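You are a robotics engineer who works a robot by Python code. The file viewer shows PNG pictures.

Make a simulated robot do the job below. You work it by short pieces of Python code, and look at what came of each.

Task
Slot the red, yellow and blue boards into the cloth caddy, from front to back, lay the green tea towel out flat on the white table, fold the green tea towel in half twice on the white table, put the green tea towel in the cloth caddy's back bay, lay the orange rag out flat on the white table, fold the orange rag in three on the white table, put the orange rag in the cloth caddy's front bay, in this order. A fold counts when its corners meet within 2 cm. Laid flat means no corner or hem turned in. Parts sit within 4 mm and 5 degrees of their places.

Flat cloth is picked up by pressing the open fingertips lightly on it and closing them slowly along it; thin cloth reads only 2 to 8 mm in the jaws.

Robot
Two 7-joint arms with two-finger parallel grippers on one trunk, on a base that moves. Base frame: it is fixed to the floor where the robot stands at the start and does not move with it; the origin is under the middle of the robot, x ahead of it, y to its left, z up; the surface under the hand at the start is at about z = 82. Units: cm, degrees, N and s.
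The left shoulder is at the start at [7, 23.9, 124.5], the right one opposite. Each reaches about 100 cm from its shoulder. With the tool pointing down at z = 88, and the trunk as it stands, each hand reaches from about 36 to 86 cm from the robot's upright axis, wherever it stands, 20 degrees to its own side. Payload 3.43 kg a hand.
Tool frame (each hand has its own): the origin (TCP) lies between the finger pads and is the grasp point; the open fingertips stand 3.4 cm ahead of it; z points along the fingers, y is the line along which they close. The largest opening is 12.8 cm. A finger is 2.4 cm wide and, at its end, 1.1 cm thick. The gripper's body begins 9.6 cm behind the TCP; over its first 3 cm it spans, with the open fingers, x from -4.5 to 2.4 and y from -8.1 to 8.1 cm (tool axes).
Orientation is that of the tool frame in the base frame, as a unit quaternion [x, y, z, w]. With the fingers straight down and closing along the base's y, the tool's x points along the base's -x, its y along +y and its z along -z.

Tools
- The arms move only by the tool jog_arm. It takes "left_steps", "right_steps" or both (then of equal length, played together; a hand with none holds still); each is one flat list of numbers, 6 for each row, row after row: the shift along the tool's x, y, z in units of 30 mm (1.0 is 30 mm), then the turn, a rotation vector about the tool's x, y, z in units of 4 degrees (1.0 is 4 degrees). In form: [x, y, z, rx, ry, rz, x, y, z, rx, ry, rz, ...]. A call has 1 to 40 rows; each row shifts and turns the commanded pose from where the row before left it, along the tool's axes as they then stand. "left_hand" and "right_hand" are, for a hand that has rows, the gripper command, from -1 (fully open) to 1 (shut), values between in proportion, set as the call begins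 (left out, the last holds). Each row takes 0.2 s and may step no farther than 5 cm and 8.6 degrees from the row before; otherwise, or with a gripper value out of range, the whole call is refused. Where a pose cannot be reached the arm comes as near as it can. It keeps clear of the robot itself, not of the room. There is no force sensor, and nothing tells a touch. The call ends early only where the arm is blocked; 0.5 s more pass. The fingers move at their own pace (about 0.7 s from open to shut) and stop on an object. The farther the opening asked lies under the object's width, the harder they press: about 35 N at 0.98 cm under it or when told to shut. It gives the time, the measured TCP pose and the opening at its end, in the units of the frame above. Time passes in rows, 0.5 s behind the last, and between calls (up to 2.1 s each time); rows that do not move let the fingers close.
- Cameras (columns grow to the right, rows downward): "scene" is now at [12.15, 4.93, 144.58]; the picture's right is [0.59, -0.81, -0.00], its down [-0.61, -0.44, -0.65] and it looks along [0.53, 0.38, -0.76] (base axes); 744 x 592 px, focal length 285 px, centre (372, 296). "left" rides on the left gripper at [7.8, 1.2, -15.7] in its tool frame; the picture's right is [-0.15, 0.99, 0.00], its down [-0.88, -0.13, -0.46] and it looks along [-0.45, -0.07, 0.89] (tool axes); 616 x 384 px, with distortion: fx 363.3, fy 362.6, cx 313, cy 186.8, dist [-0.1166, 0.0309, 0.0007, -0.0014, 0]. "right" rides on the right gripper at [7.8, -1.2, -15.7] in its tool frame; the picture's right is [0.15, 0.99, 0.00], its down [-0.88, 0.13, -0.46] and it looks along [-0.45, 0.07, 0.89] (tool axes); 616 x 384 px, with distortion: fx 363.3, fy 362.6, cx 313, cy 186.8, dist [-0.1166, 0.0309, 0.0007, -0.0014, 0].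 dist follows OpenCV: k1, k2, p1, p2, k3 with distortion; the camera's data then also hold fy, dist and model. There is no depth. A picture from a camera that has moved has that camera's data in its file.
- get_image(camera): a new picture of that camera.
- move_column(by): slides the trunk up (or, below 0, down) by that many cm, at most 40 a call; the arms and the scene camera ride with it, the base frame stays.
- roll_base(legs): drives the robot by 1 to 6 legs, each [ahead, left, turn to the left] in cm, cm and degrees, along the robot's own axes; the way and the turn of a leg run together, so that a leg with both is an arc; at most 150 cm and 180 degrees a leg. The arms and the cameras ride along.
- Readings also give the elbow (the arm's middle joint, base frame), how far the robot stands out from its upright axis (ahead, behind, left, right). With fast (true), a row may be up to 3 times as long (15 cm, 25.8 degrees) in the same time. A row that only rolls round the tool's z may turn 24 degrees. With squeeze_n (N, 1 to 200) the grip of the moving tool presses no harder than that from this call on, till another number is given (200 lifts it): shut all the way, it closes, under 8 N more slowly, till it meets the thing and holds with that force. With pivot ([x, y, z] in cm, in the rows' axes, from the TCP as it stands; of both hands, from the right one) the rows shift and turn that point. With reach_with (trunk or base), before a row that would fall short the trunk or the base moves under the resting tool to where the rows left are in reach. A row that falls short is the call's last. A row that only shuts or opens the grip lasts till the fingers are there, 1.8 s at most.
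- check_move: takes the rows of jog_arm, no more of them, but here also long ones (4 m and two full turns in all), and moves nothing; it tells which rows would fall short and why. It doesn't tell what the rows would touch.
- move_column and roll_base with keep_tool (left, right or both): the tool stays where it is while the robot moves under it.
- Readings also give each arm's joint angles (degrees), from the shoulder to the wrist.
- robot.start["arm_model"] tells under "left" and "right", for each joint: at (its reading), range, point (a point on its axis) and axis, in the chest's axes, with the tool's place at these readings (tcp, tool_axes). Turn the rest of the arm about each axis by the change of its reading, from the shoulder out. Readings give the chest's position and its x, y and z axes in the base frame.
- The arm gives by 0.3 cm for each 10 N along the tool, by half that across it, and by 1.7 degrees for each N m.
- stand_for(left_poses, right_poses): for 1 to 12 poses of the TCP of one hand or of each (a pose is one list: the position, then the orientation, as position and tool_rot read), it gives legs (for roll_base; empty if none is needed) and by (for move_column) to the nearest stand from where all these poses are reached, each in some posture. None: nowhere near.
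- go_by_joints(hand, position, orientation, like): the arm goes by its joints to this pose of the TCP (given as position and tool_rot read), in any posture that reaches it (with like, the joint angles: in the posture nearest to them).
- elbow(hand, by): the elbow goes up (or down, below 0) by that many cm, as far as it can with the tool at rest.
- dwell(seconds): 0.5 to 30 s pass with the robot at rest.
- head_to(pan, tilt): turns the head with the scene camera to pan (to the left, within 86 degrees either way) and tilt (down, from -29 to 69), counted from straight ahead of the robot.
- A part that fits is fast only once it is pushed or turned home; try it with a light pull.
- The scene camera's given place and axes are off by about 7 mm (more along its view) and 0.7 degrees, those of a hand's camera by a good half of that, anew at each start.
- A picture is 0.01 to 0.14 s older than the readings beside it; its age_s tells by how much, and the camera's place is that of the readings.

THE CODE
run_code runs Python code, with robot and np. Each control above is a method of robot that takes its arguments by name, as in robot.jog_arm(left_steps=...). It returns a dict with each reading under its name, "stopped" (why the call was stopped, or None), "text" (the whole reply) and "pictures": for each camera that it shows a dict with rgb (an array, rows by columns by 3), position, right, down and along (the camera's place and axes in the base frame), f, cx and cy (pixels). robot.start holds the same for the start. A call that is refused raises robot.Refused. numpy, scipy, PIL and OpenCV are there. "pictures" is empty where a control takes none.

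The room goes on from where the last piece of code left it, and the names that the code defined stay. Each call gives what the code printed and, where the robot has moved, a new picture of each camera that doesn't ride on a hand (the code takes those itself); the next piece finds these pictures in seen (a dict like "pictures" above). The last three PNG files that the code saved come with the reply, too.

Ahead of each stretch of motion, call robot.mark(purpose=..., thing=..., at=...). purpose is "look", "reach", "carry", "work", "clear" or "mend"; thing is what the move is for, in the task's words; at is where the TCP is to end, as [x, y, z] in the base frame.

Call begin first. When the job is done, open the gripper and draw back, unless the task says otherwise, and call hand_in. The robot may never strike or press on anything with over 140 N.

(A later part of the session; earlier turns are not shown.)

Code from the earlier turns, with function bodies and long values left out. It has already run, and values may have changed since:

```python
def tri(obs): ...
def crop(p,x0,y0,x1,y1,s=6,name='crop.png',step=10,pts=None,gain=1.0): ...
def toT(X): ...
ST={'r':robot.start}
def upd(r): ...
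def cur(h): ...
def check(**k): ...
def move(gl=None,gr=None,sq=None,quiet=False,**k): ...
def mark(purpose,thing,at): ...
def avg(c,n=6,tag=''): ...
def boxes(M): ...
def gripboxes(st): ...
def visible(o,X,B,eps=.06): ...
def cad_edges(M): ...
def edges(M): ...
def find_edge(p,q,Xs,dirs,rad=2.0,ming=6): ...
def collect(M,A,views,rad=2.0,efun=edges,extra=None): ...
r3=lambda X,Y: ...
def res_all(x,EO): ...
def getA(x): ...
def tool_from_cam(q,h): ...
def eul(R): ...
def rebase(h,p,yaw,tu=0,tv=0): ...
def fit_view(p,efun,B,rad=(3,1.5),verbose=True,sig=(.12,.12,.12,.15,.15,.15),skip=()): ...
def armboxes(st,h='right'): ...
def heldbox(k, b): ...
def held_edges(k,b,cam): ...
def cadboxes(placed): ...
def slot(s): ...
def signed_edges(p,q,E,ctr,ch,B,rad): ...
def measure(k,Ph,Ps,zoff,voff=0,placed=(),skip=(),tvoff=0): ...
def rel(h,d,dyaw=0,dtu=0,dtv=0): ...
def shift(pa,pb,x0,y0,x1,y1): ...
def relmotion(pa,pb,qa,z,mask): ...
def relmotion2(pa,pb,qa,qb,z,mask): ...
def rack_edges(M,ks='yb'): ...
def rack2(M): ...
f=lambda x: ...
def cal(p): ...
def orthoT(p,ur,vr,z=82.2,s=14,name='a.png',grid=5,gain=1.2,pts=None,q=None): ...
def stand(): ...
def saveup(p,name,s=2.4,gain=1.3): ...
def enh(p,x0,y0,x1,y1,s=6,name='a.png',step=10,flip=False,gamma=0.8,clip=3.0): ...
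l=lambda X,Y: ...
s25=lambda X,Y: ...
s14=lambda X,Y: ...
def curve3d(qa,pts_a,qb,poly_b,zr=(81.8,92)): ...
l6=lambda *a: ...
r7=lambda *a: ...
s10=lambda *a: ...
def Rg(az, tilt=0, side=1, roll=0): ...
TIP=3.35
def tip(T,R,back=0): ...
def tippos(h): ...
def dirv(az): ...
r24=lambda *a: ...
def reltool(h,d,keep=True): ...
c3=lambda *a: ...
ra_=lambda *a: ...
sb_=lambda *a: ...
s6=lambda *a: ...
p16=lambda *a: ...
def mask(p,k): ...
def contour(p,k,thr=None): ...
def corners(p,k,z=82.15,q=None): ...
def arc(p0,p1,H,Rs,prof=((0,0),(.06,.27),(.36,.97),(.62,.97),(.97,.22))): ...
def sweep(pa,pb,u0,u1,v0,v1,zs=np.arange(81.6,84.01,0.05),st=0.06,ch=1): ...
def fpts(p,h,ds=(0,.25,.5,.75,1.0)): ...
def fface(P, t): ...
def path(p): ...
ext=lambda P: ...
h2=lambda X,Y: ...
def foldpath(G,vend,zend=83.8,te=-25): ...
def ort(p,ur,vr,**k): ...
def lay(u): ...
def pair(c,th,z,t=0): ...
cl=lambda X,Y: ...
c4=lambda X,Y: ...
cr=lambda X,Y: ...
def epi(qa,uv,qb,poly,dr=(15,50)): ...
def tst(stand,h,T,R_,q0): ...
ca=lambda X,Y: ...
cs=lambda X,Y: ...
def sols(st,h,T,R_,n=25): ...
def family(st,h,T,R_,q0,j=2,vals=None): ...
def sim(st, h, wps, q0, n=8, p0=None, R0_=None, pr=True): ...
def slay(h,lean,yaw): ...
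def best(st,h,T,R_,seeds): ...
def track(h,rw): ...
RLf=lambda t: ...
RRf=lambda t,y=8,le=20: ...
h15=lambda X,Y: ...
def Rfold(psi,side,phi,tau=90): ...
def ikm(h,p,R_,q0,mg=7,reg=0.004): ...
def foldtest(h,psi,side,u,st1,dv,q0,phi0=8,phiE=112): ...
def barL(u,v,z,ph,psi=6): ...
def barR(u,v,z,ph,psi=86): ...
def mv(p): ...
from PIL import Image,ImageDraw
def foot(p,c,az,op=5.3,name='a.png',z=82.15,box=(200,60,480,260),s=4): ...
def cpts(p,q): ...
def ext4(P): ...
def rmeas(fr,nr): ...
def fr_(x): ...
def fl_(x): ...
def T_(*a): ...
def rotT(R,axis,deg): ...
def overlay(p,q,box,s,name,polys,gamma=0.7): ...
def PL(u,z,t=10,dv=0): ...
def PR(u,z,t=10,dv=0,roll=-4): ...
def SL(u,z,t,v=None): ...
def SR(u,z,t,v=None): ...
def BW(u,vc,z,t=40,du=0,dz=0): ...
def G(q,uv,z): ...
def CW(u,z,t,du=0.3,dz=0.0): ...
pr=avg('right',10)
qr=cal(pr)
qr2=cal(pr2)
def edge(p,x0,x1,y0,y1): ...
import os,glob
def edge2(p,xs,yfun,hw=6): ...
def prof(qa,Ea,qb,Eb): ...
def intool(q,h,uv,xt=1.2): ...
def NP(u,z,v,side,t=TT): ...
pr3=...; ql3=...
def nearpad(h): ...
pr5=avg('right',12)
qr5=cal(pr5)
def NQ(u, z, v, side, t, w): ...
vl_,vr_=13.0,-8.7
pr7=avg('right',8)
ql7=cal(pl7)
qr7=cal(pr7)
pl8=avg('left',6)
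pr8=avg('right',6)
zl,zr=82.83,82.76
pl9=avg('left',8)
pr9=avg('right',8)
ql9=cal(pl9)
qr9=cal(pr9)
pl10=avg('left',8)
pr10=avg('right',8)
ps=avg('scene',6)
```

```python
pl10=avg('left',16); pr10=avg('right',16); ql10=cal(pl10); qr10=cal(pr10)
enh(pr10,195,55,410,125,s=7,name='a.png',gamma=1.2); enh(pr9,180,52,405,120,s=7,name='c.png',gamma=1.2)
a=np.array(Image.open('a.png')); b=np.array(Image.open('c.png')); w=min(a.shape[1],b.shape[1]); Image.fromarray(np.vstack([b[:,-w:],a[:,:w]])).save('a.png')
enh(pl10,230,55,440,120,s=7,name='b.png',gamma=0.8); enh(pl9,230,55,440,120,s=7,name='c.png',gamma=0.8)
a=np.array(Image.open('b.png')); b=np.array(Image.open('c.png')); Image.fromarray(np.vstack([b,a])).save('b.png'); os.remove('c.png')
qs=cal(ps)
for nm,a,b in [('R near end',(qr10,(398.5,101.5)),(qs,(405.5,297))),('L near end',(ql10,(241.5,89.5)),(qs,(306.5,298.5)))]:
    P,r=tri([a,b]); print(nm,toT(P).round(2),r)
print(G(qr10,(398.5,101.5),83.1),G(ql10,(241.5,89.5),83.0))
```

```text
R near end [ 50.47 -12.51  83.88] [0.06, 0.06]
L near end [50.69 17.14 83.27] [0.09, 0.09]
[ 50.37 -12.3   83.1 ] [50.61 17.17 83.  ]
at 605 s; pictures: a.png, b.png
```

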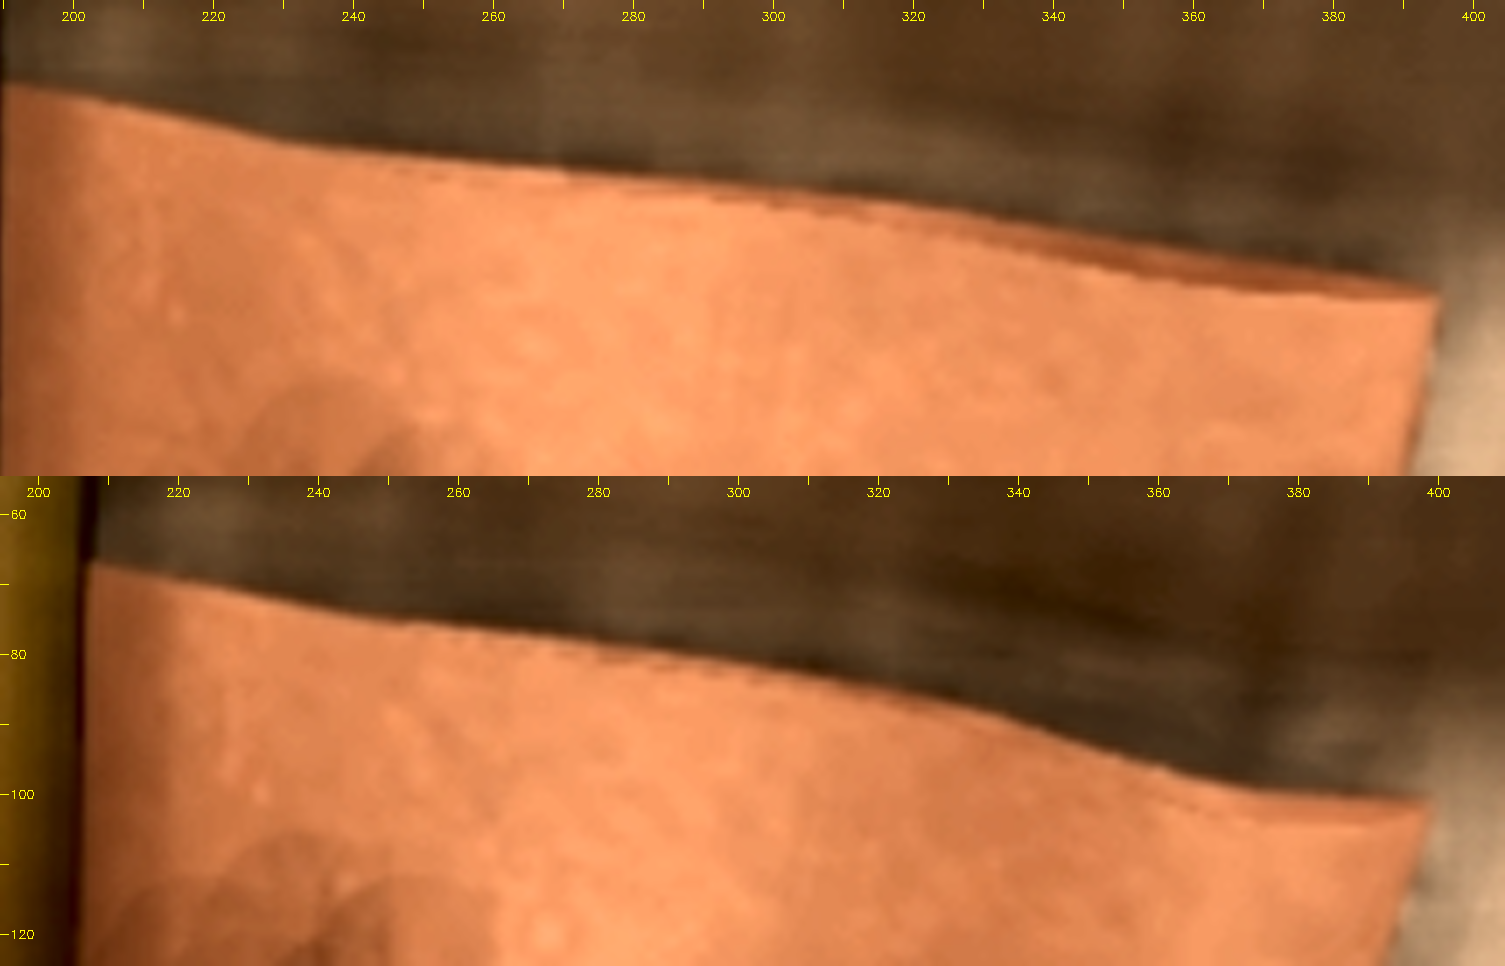

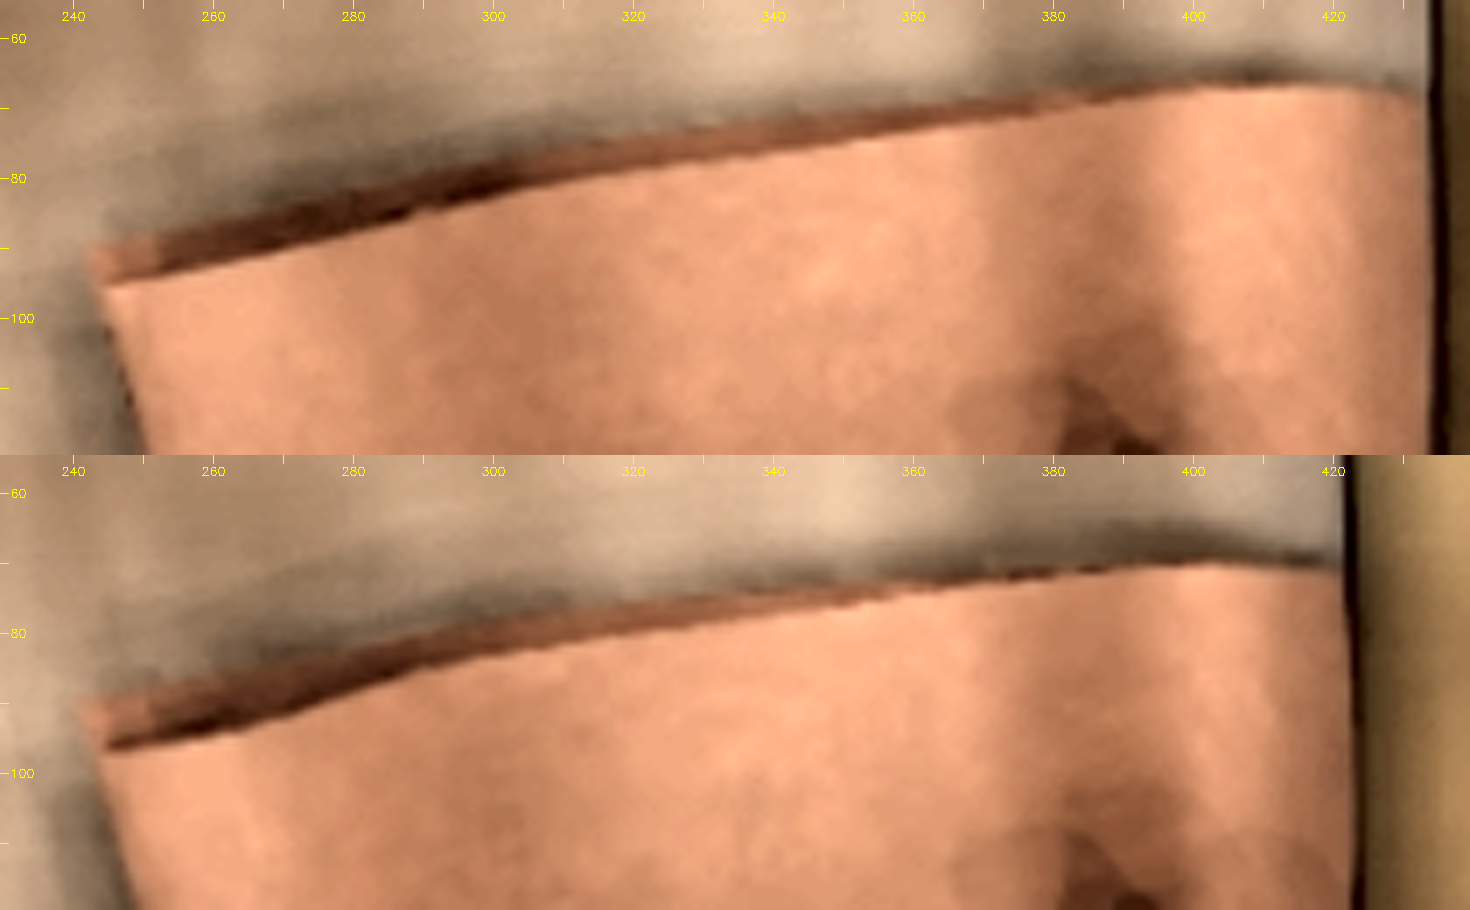

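```python
def FP(u,z,v,side,t,w):
    # u,z: far finger's pad edge
    e=np.array([np.cos(np.radians(t)),0,np.sin(np.radians(t))])
    return tip(np.array([u,v,z])-e*w/2,Rg(0,t,side))
vl_,vr_=13.6,-9.3
WL=[FP(56.6,84.3,13.2,1,4,7),FP(55.0,84.3,vl_,1,0,7),FP(55.0,83.07,vl_,1,0,7)]
WR=[FP(56.4,84.3,-8.9,-1,4,7),FP(55.0,84.3,vr_,-1,0,7),FP(55.0,83.02,vr_,-1,0,7)]
c=check(L=WL+[FP(57,83.0,vl_,1,0,7)],R=WR+[FP(57,83.0,vr_,-1,0,7)],v=3,rnd=0.5)
if 'short' not in c['text']:
    mark('mend','orange rag',WR[-1][0])
    move(L=WL,R=WR,v=3,rnd=0.5,keep=True)
def farpad(h):
    p,R=cur(h); w=ST['r'][h+'_grip_width']/2
    return max([toT(p+R@np.array([0,s*w,TIP])) for s in(-1,1)],key=lambda x:x[0]).round(2)
print(farpad('left'),farpad('right'))
pl11=avg('left',8); pr11=avg('right',8); ql11=cal(pl11); qr11=cal(pr11)
crop(pr11,110,30,410,260,s=4,name='a.png',gain=1.2); crop(pl11,220,30,520,260,s=4,name='b.png',gain=1.5)
```

```text
10 rows: every row is in reach
left T [51.44 13.57 86.56] yaw,tu,tv [-89.72   0.01   0.16] grip 6.98 q [69.6, 27.7, -89.4, 83.3, 72.9, -79.2, -32.1] elb [ 30.69  39.73 117.96]
right T [51.6  -9.17 86.34] yaw,tu,tv [89.79  0.06 -0.25] grip 6.99 q [61.6, 18.4, -75.6, 79.0, 62.3, -88.9, -33.0] elb [ 29.97 -35.93 112.55]
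t 607.1 base T [-13.74  -0.69] -0.5 chest [-12.93  -0.81 131.39] stopped None
[54.92 13.58 83.2 ] [55.11 -9.17 83.01]
at 607 s; pictures: scene, a.png, b.png
```

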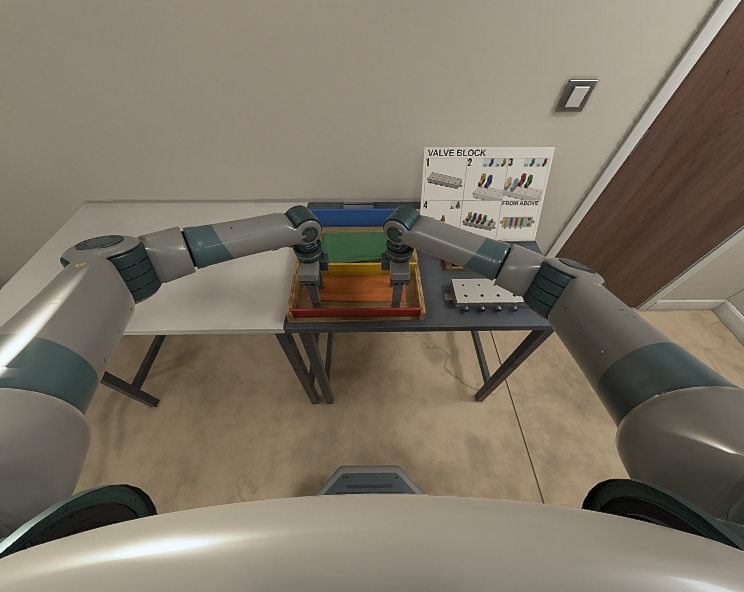

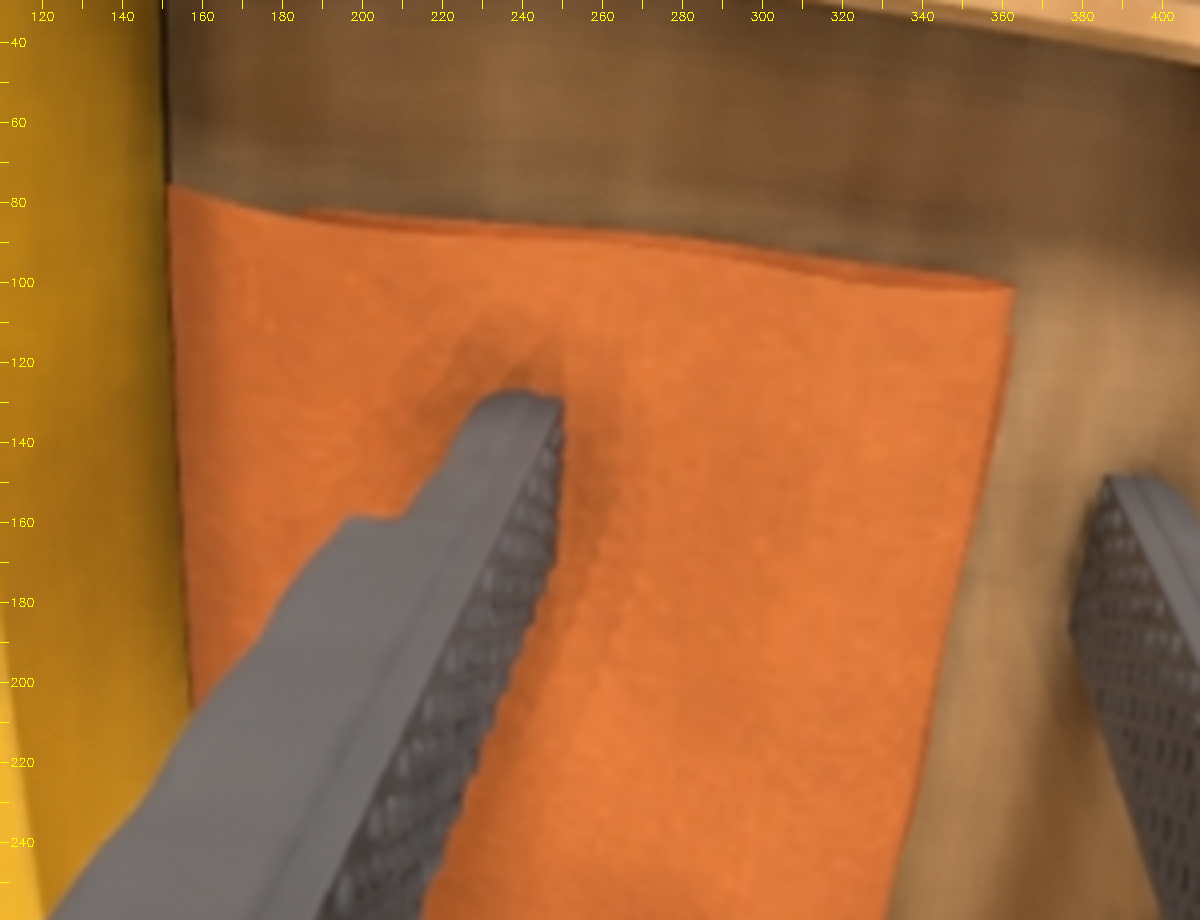

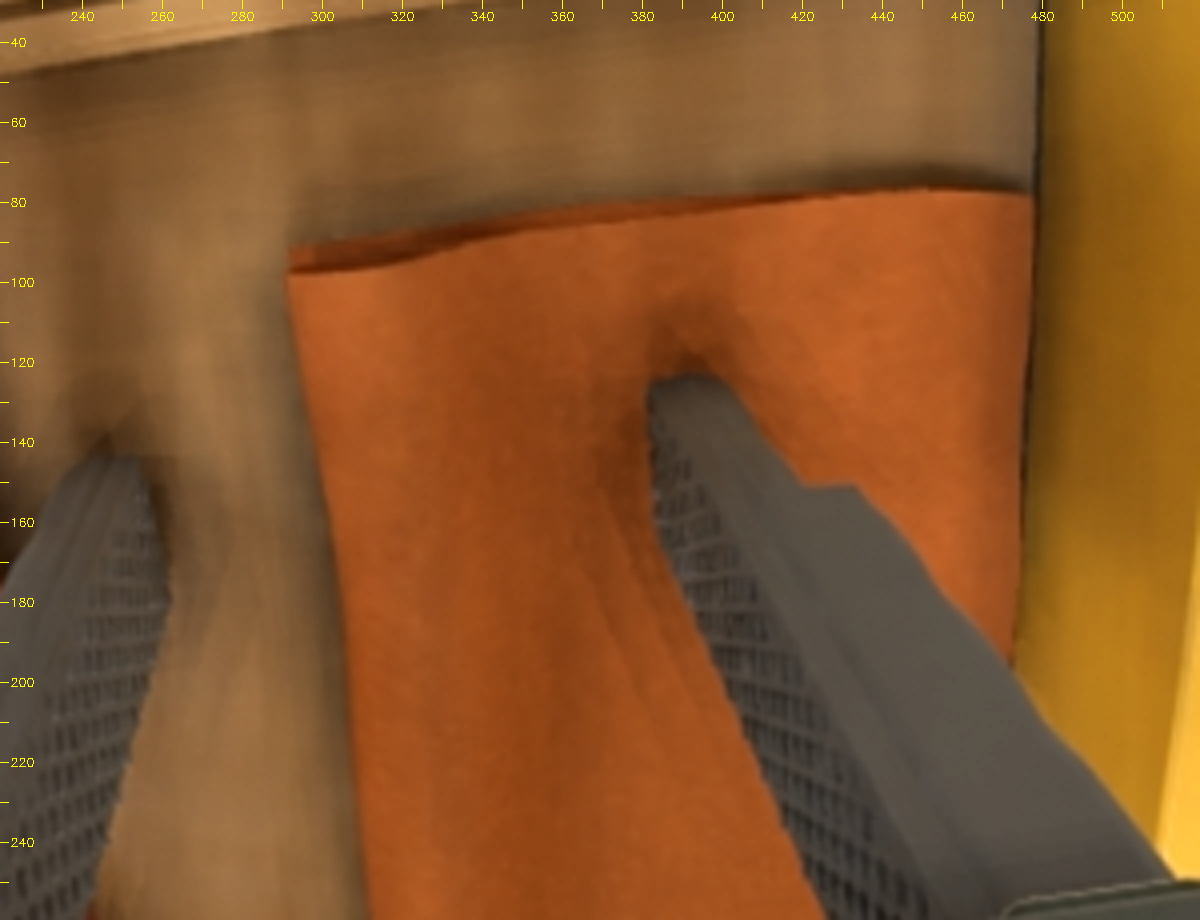

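```python
print('R crease1',G(qr11,(185,82),83.0),'corner',G(qr11,(151.5,75.5),82.95),'near',G(qr11,(363,101),83.1),'L near',G(ql11,(291.5,98),83.3),G(ql11,(291.5,91),83.0),'corner',G(ql11,(477,79),83.0))
zl,zr=83.0,82.92
mark('mend','orange rag',FP(56.7,zr,vr_,-1,0,7)[0])
move(L=[FP(55.05,zl,vl_,1,0,7),FP(56.5,zl,vl_,1,0,7)],R=[FP(55.05,zr,vr_,-1,0,7),FP(56.75,zr,vr_,-1,0,7)],v=1.5,rnd=0.05,keep=True)
print(farpad('left'),farpad('right'))
pl12=avg('left',8); pr12=avg('right',8); ql12=cal(pl12); qr12=cal(pr12)
crop(pr12,110,30,410,260,s=4,name='a.png',gain=1.2); crop(pl12,220,30,520,260,s=4,name='b.png',gain=1.5)
ps=avg('scene',6); crop(ps,280,240,440,325,s=8,name='c.png',gain=1.3)
```

```text
R crease1 [ 58.54 -12.27  83.  ] corner [ 60.25 -12.38  82.95] near [ 49.7  -12.55  83.1 ] L near [50.43 16.94 83.3 ] [50.46 17.24 83.  ] corner [60.31 16.61 83.  ]
left T [52.78 13.62 86.42] yaw,tu,tv [-89.72   0.01   0.16] grip 6.97 q [69.8, 26.4, -89.1, 79.6, 73.4, -78.9, -34.5] elb [ 31.14  38.73 118.  ]
right T [53.3  -9.09 86.47] yaw,tu,tv [89.79  0.03 -0.57] grip 6.97 q [62.3, 17.0, -75.4, 74.8, 62.4, -88.0, -35.6] elb [ 30.6  -34.78 112.65]
t 609.0 base T [-13.74  -0.69] -0.5 chest [-13.09  -0.8  131.27] stopped None
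[56.26 13.64 83.06] [56.82 -9.1  83.15]
at 609 s; pictures: scene, a.png, b.png, c.png
```

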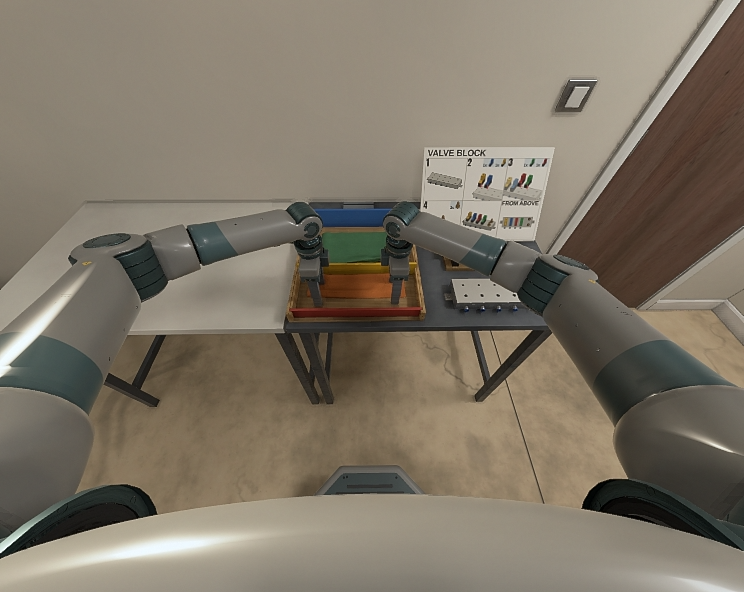

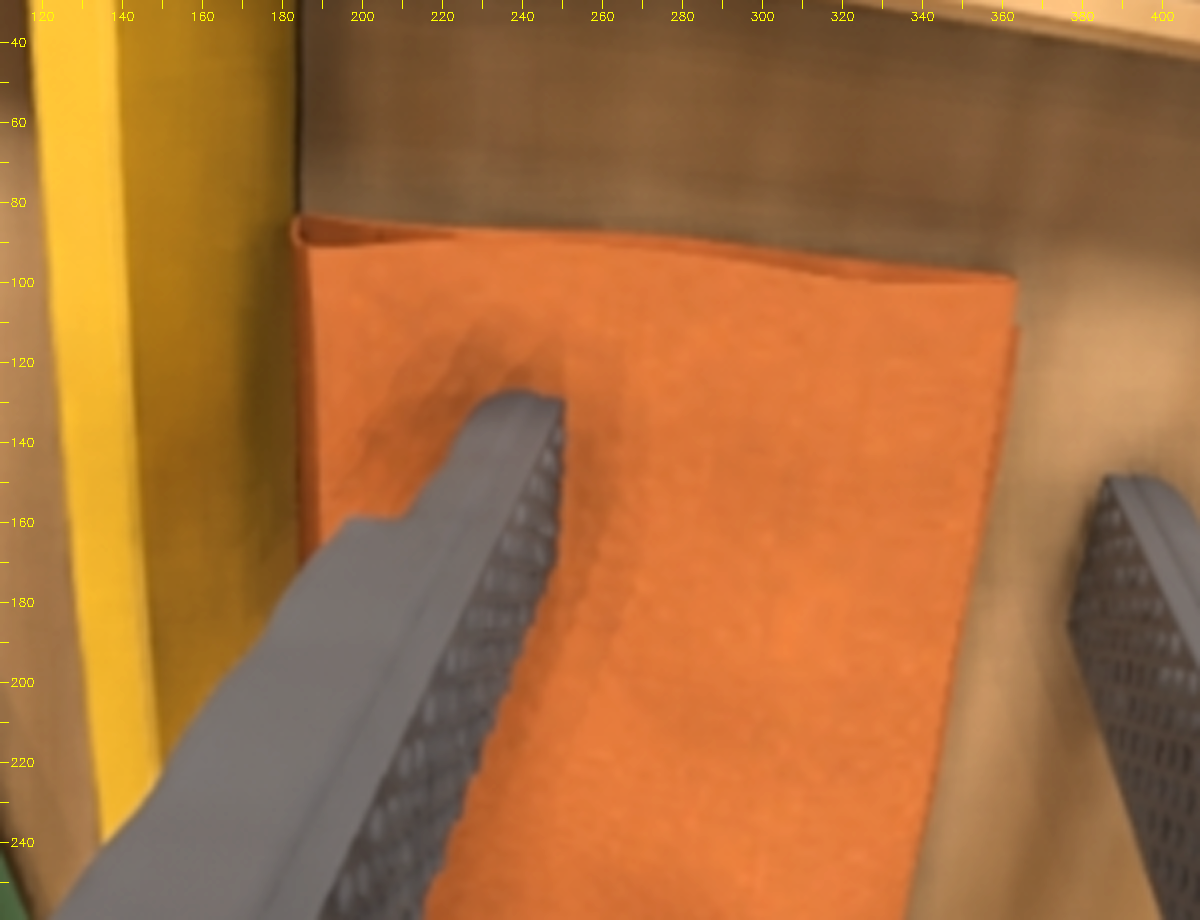

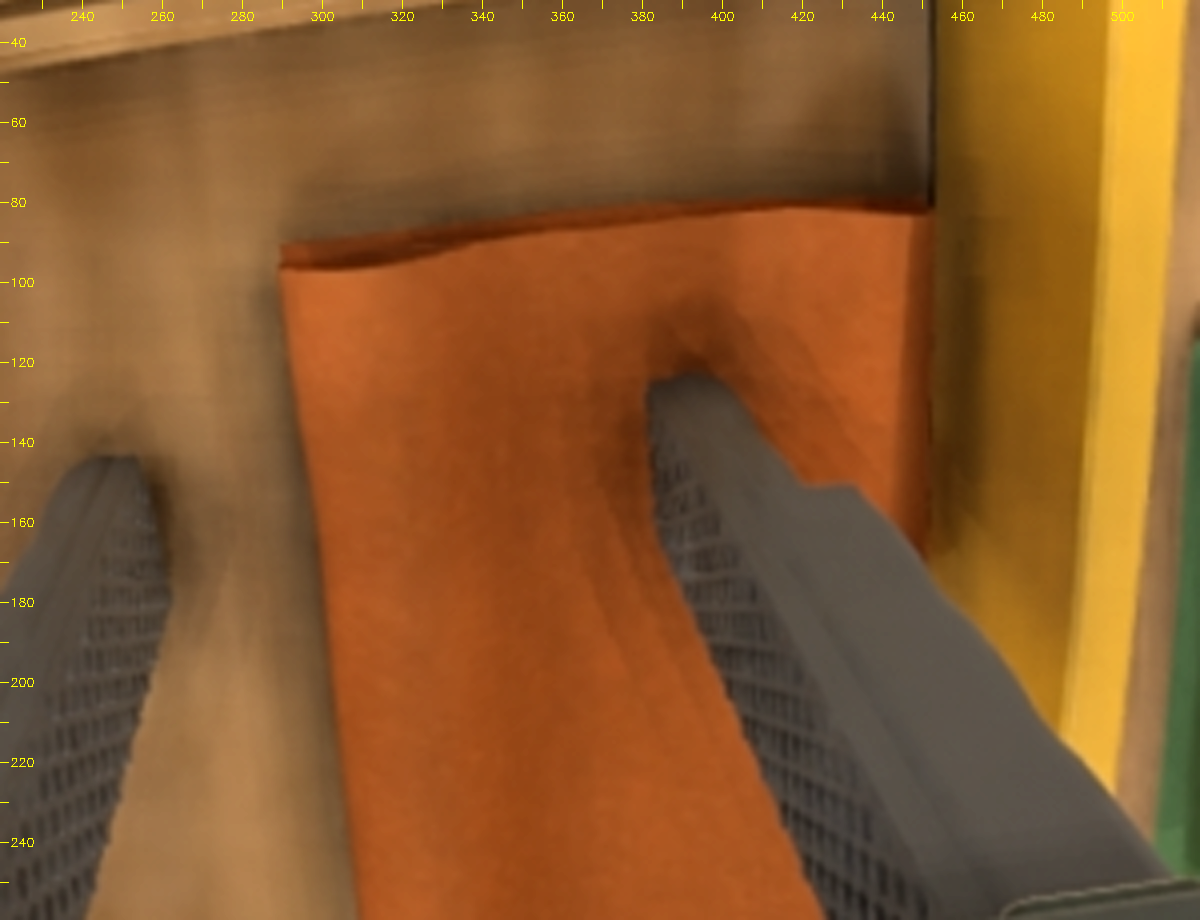

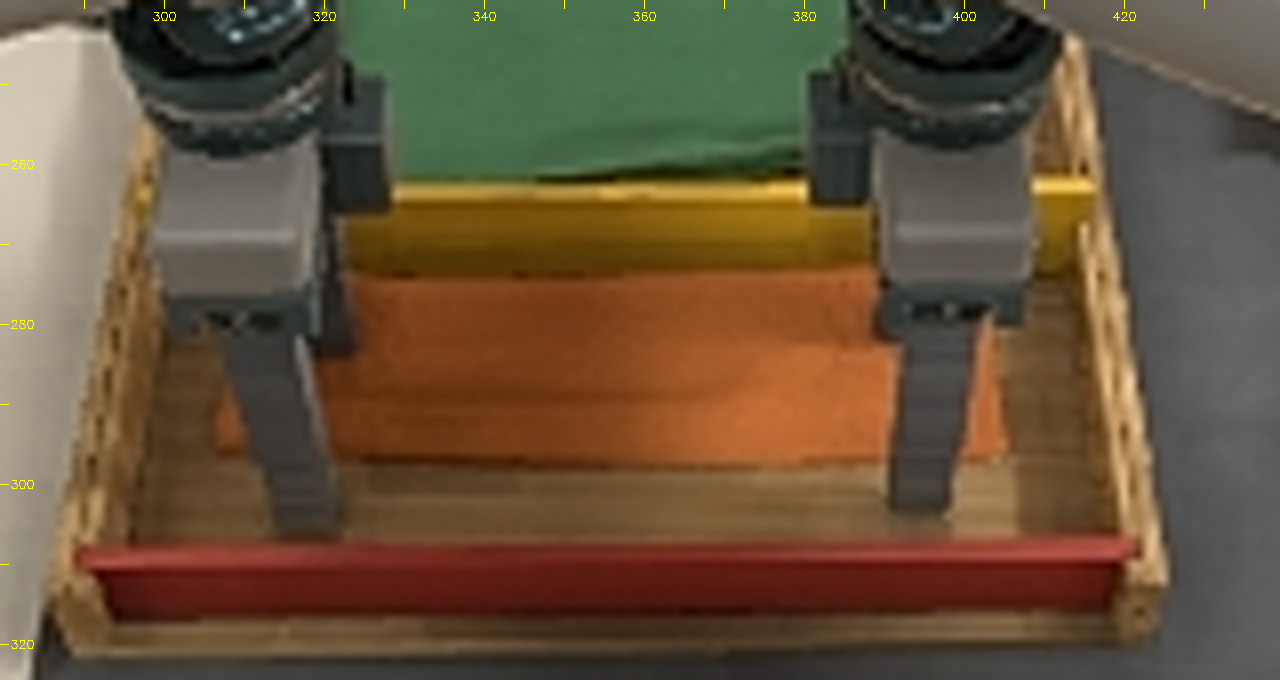

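```python
enh(pr12,170,70,250,120,s=14,name='c.png',gamma=1.0)
mark('clear','orange rag',FP(56.7,85.2,vr_,-1,0,7)[0])
move(L=[FP(56.4,85.2,vl_,1,0,7)],R=[FP(56.7,85.2,vr_,-1,0,7)],v=3,keep=True)
print(farpad('left'),farpad('right'))
pl13=avg('left',12); pr13=avg('right',12); ql13=cal(pl13); qr13=cal(pr13)
crop(pr13,150,40,390,200,s=5,name='a.png',gain=1.2); crop(pl13,260,40,500,200,s=5,name='b.png',gain=1.5)
```

```text
left T [52.83 13.63 88.55] yaw,tu,tv [-89.72   0.01   0.16] grip 6.98 q [72.2, 27.3, -89.8, 81.9, 75.3, -80.0, -33.4] elb [ 31.45  39.38 119.1 ]
right T [53.27 -9.05 88.56] yaw,tu,tv [89.96 -0.03 -0.32] grip 7.01 q [64.3, 17.7, -75.6, 76.8, 64.4, -89.6, -34.4] elb [ 31.16 -35.13 114.02]
t 610.7 base T [-13.74  -0.69] -0.5 chest [-12.94  -0.92 131.27] stopped None
[56.31 13.65 85.19] [56.79 -9.06 85.23]
at 611 s; pictures: scene, c.png, a.png, b.png
```

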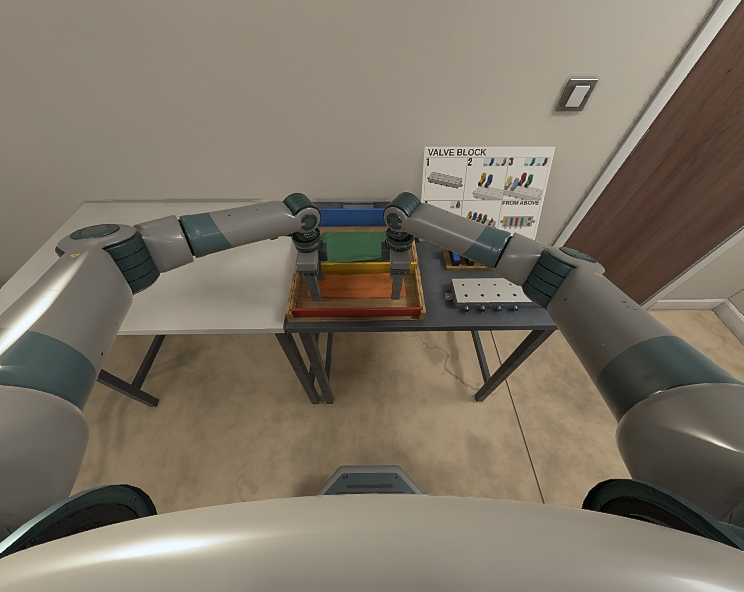

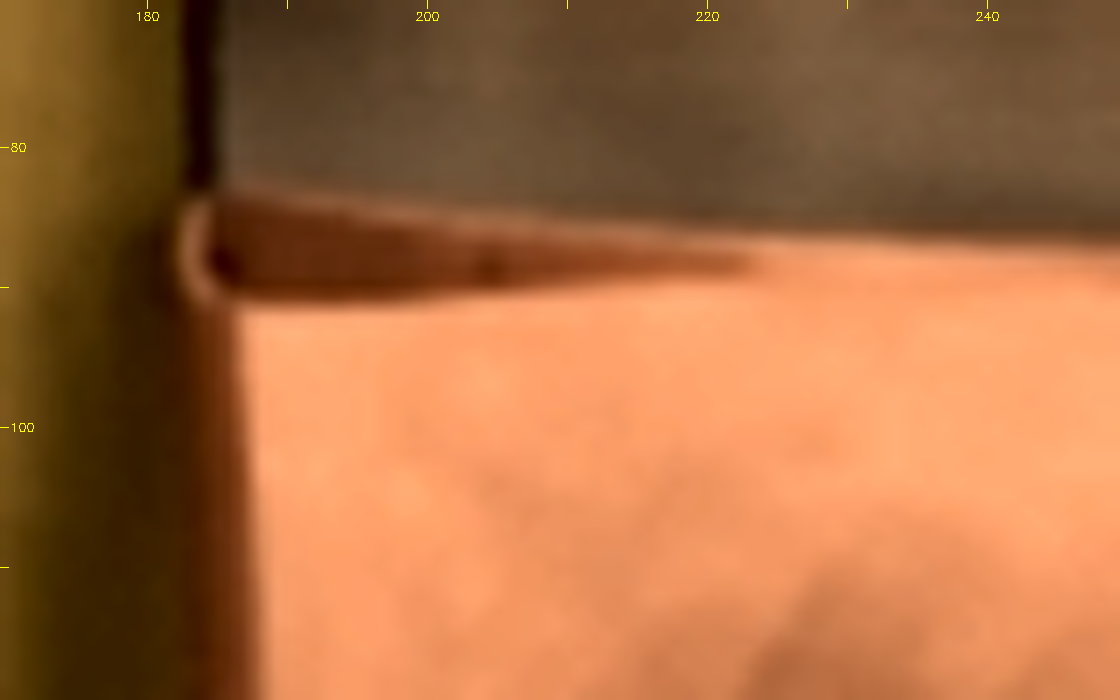

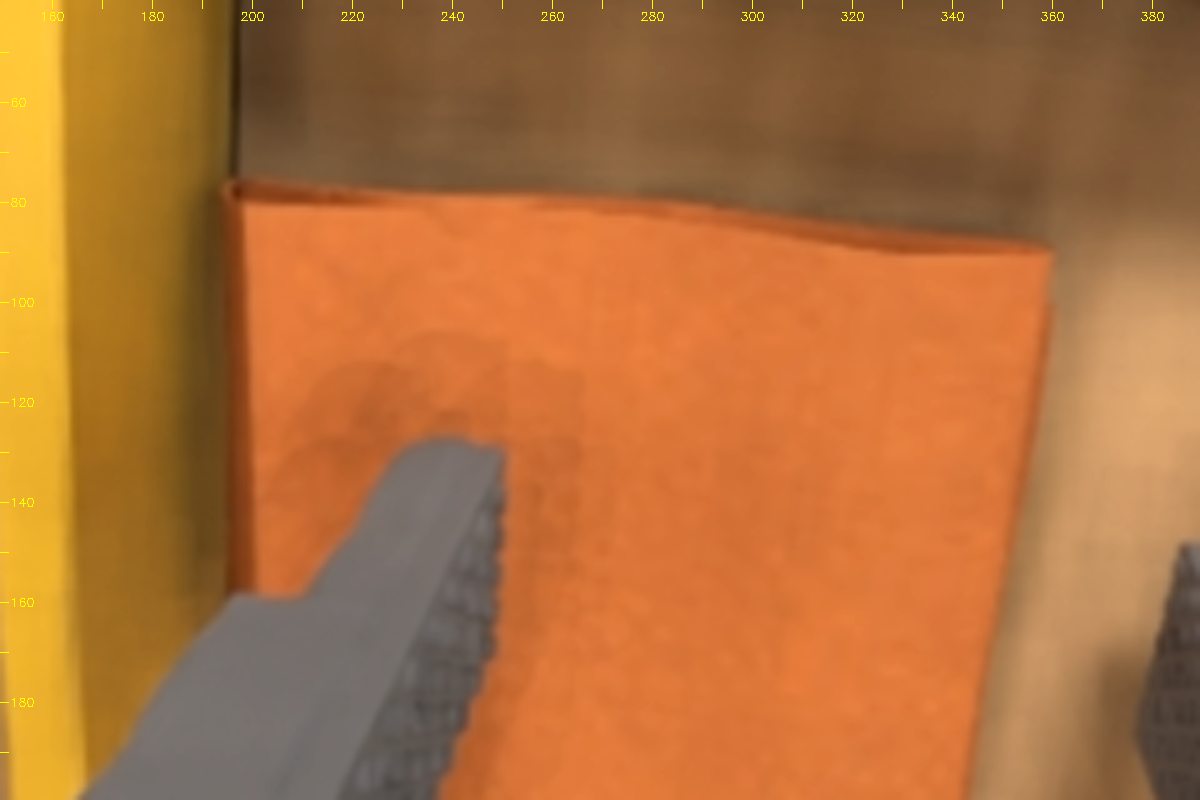

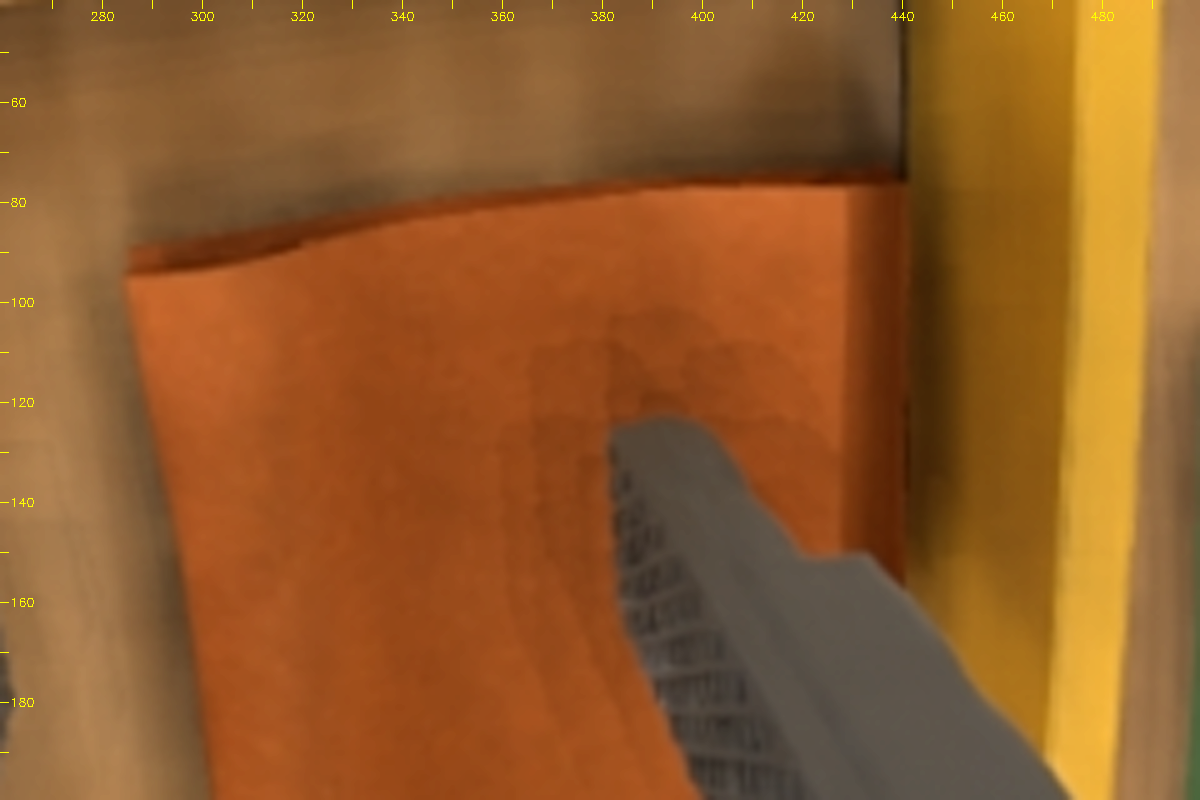

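```python
print('R: top corner',G(qr13,(196,76),82.95),'near crease',G(qr13,(360,90),83.2),'bottom corner',G(qr13,(360.5,101),82.95))
print('L: top corner',G(ql13,(440,75.5),82.95),'crease1 end',G(ql13,(437,73.5),83.0),'near crease',G(ql13,(285,94.5),83.3),'bottom corner',G(ql13,(285.5,89.5),82.95))
enh(pr5,215,130,300,200,s=10,name='a.png',gamma=1.0); enh(pr7,0,70,85,140,s=10,name='b.png',gamma=1.0)
a=np.array(Image.open('a.png')); b=np.array(Image.open('b.png')); Image.fromarray(np.hstack([a,b])).save('a.png')
enh(pr5,60,95,130,150,s=10,name='b.png',gamma=1.0); enh(pr,52,52,122,107,s=10,name='c.png',gamma=1.0)
a=np.array(Image.open('b.png')); b=np.array(Image.open('c.png')); Image.fromarray(np.hstack([a,b])).save('b.png'); os.remove('c.png')
```

```text
R: top corner [ 60.39 -12.06  82.95] near crease [ 51.37 -12.6   83.2 ] bottom corner [ 51.18 -11.94  82.95]
L: top corner [60.32 16.7  82.95] crease1 end [60.12 16.84 83.  ] near crease [51.28 16.87 83.3 ] bottom corner [51.32 17.08 82.95]
at 611 s; pictures: a.png, b.png
```

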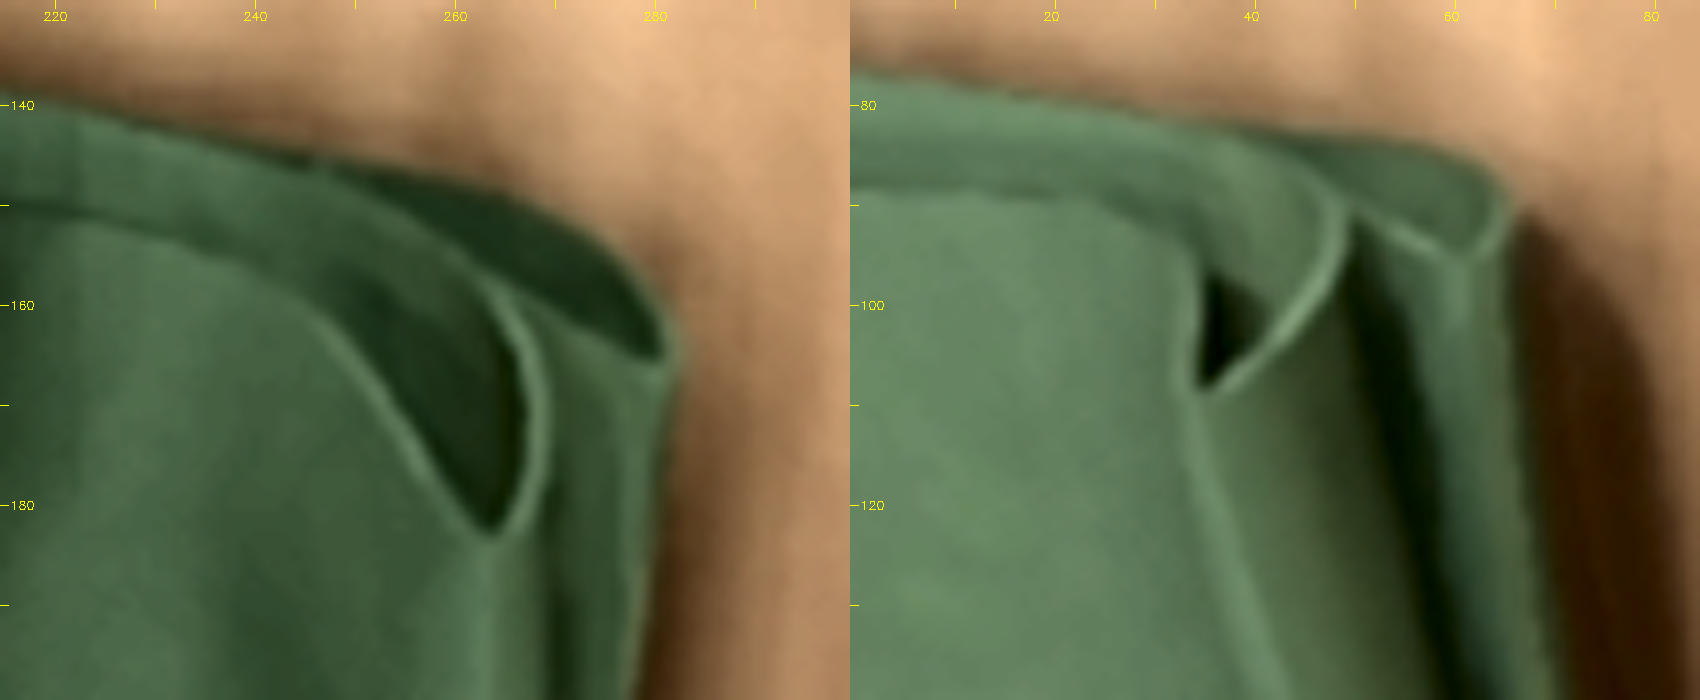

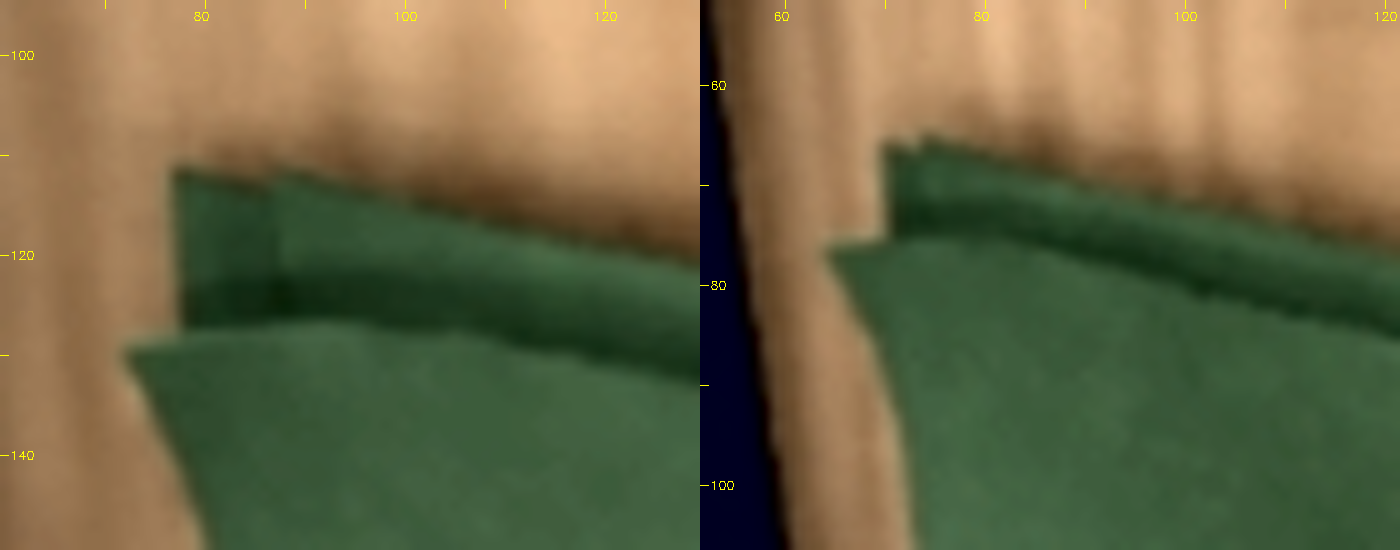

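```python
T={}
for nm,obs in [('upper crease',[(qr,(147.5,102.5)),(qr2,(146.5,137.5)),(qr5,(263.5,183.5)),(qr7,(34,109))]),
               ('lower crease',[(qr,(165,96)),(qr2,(159,119.5)),(qr5,(280.5,166.5)),(qr7,(61,95.5))]),
               ('top corner',[(qr,(64,76.5)),(qr5,(72,129.3))]),
               ('mid corner',[(qr,(73.8,65)),(qr5,(86.8,111))]),
               ('bottom corner',[(qr,(69.8,65.5)),(qr5,(76.8,111))])]:
    P,r=tri(obs); T[nm]=toT(P); print(nm,T[nm].round(2),r)
print('crease gap',np.linalg.norm(T['upper crease']-T['lower crease']).round(2))
print('corner gaps',[np.linalg.norm(T[a]-T[b]).round(2) for a,b in[('top corner','mid corner'),('top corner','bottom corner'),('mid corner','bottom corner')]])
print('left side',[G(ql3,uv,83.4) for uv in [(304,158),(510,98),(520,125)]])
crop(pr3,90,100,330,320,s=5,name='a.png',gain=1.3)
```

```text
upper crease [65.93 -9.27 86.09] [0.04, 0.03, 0.02, 0.03]
lower crease [65.63 -9.63 84.39] [0.02, 0.06, 0.02, 0.06]
top corner [80.35 -8.61 84.18] [0.05, 0.05]
mid corner [79.69 -9.8  83.36] [0.03, 0.03]
bottom corner [80.85 -9.52 83.09] [0.03, 0.03]
crease gap 1.76
corner gaps [np.float64(1.59), np.float64(1.5), np.float64(1.22)]
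left side [array([64.3 , 14.28, 83.4 ]), array([79.54, 15.24, 83.4 ]), array([80.66, 13.01, 83.4 ])]
at 611 s; pictures: a.png
```

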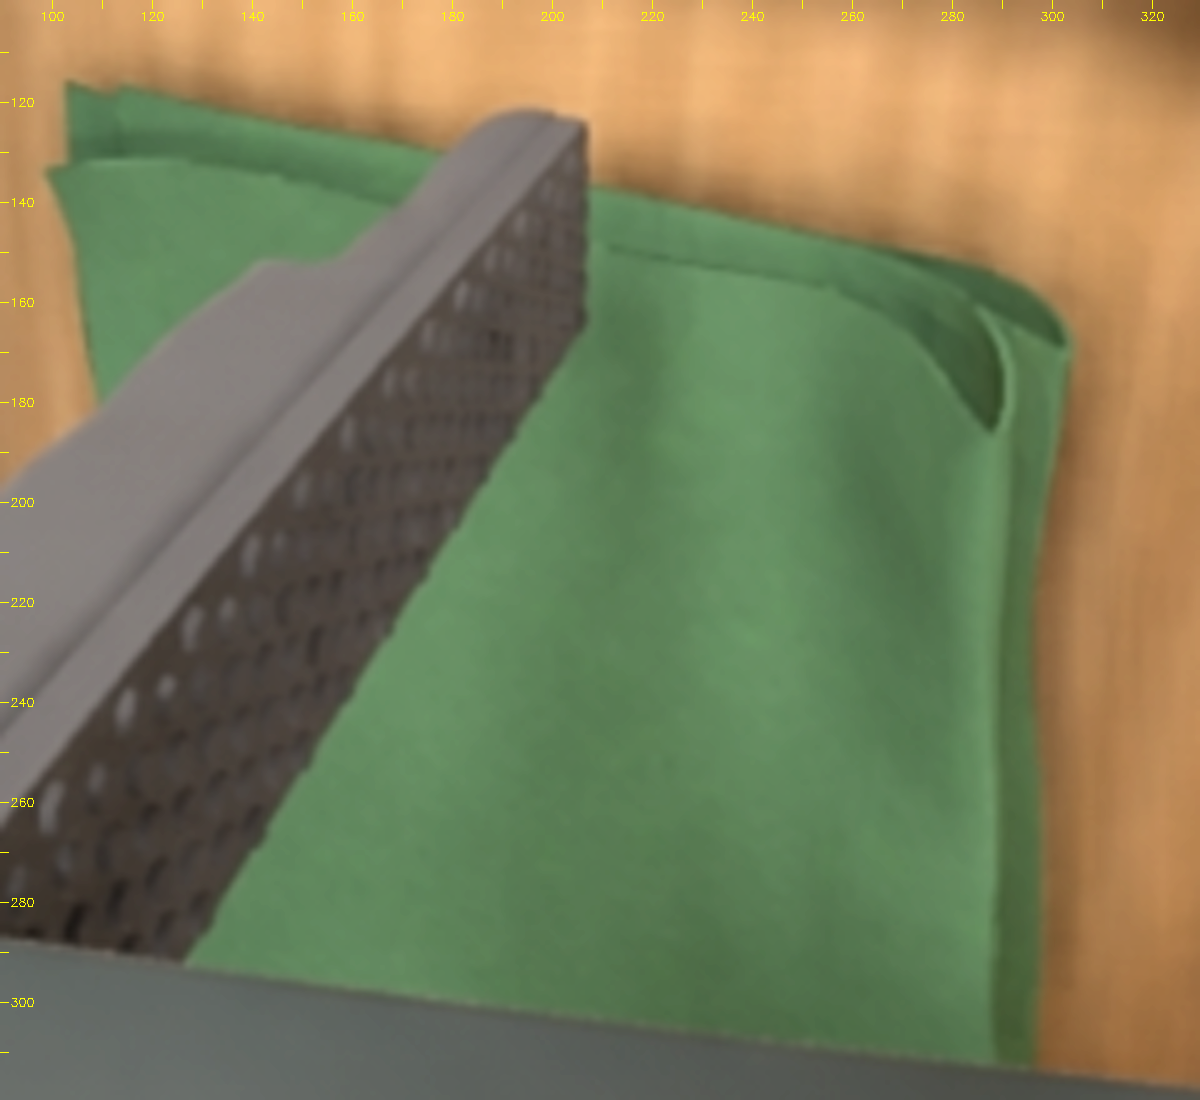

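```python
upd(robot.dwell(seconds=12))
pl14=avg('left',12); pr14=avg('right',12); ql14=cal(pl14); qr14=cal(pr14)
crop(pr14,150,40,390,200,s=5,name='a.png',gain=1.2); crop(pl14,260,40,500,200,s=5,name='b.png',gain=1.5)
for a,b in((pr13,pr14),(pl13,pl14)):
    d=np.abs(a['rgb'].astype(int)-b['rgb'].astype(int)).max(2); print((d>20).sum(),d.max())
```

```text
221 52
660 56
at 623 s; pictures: scene, a.png, b.png
```

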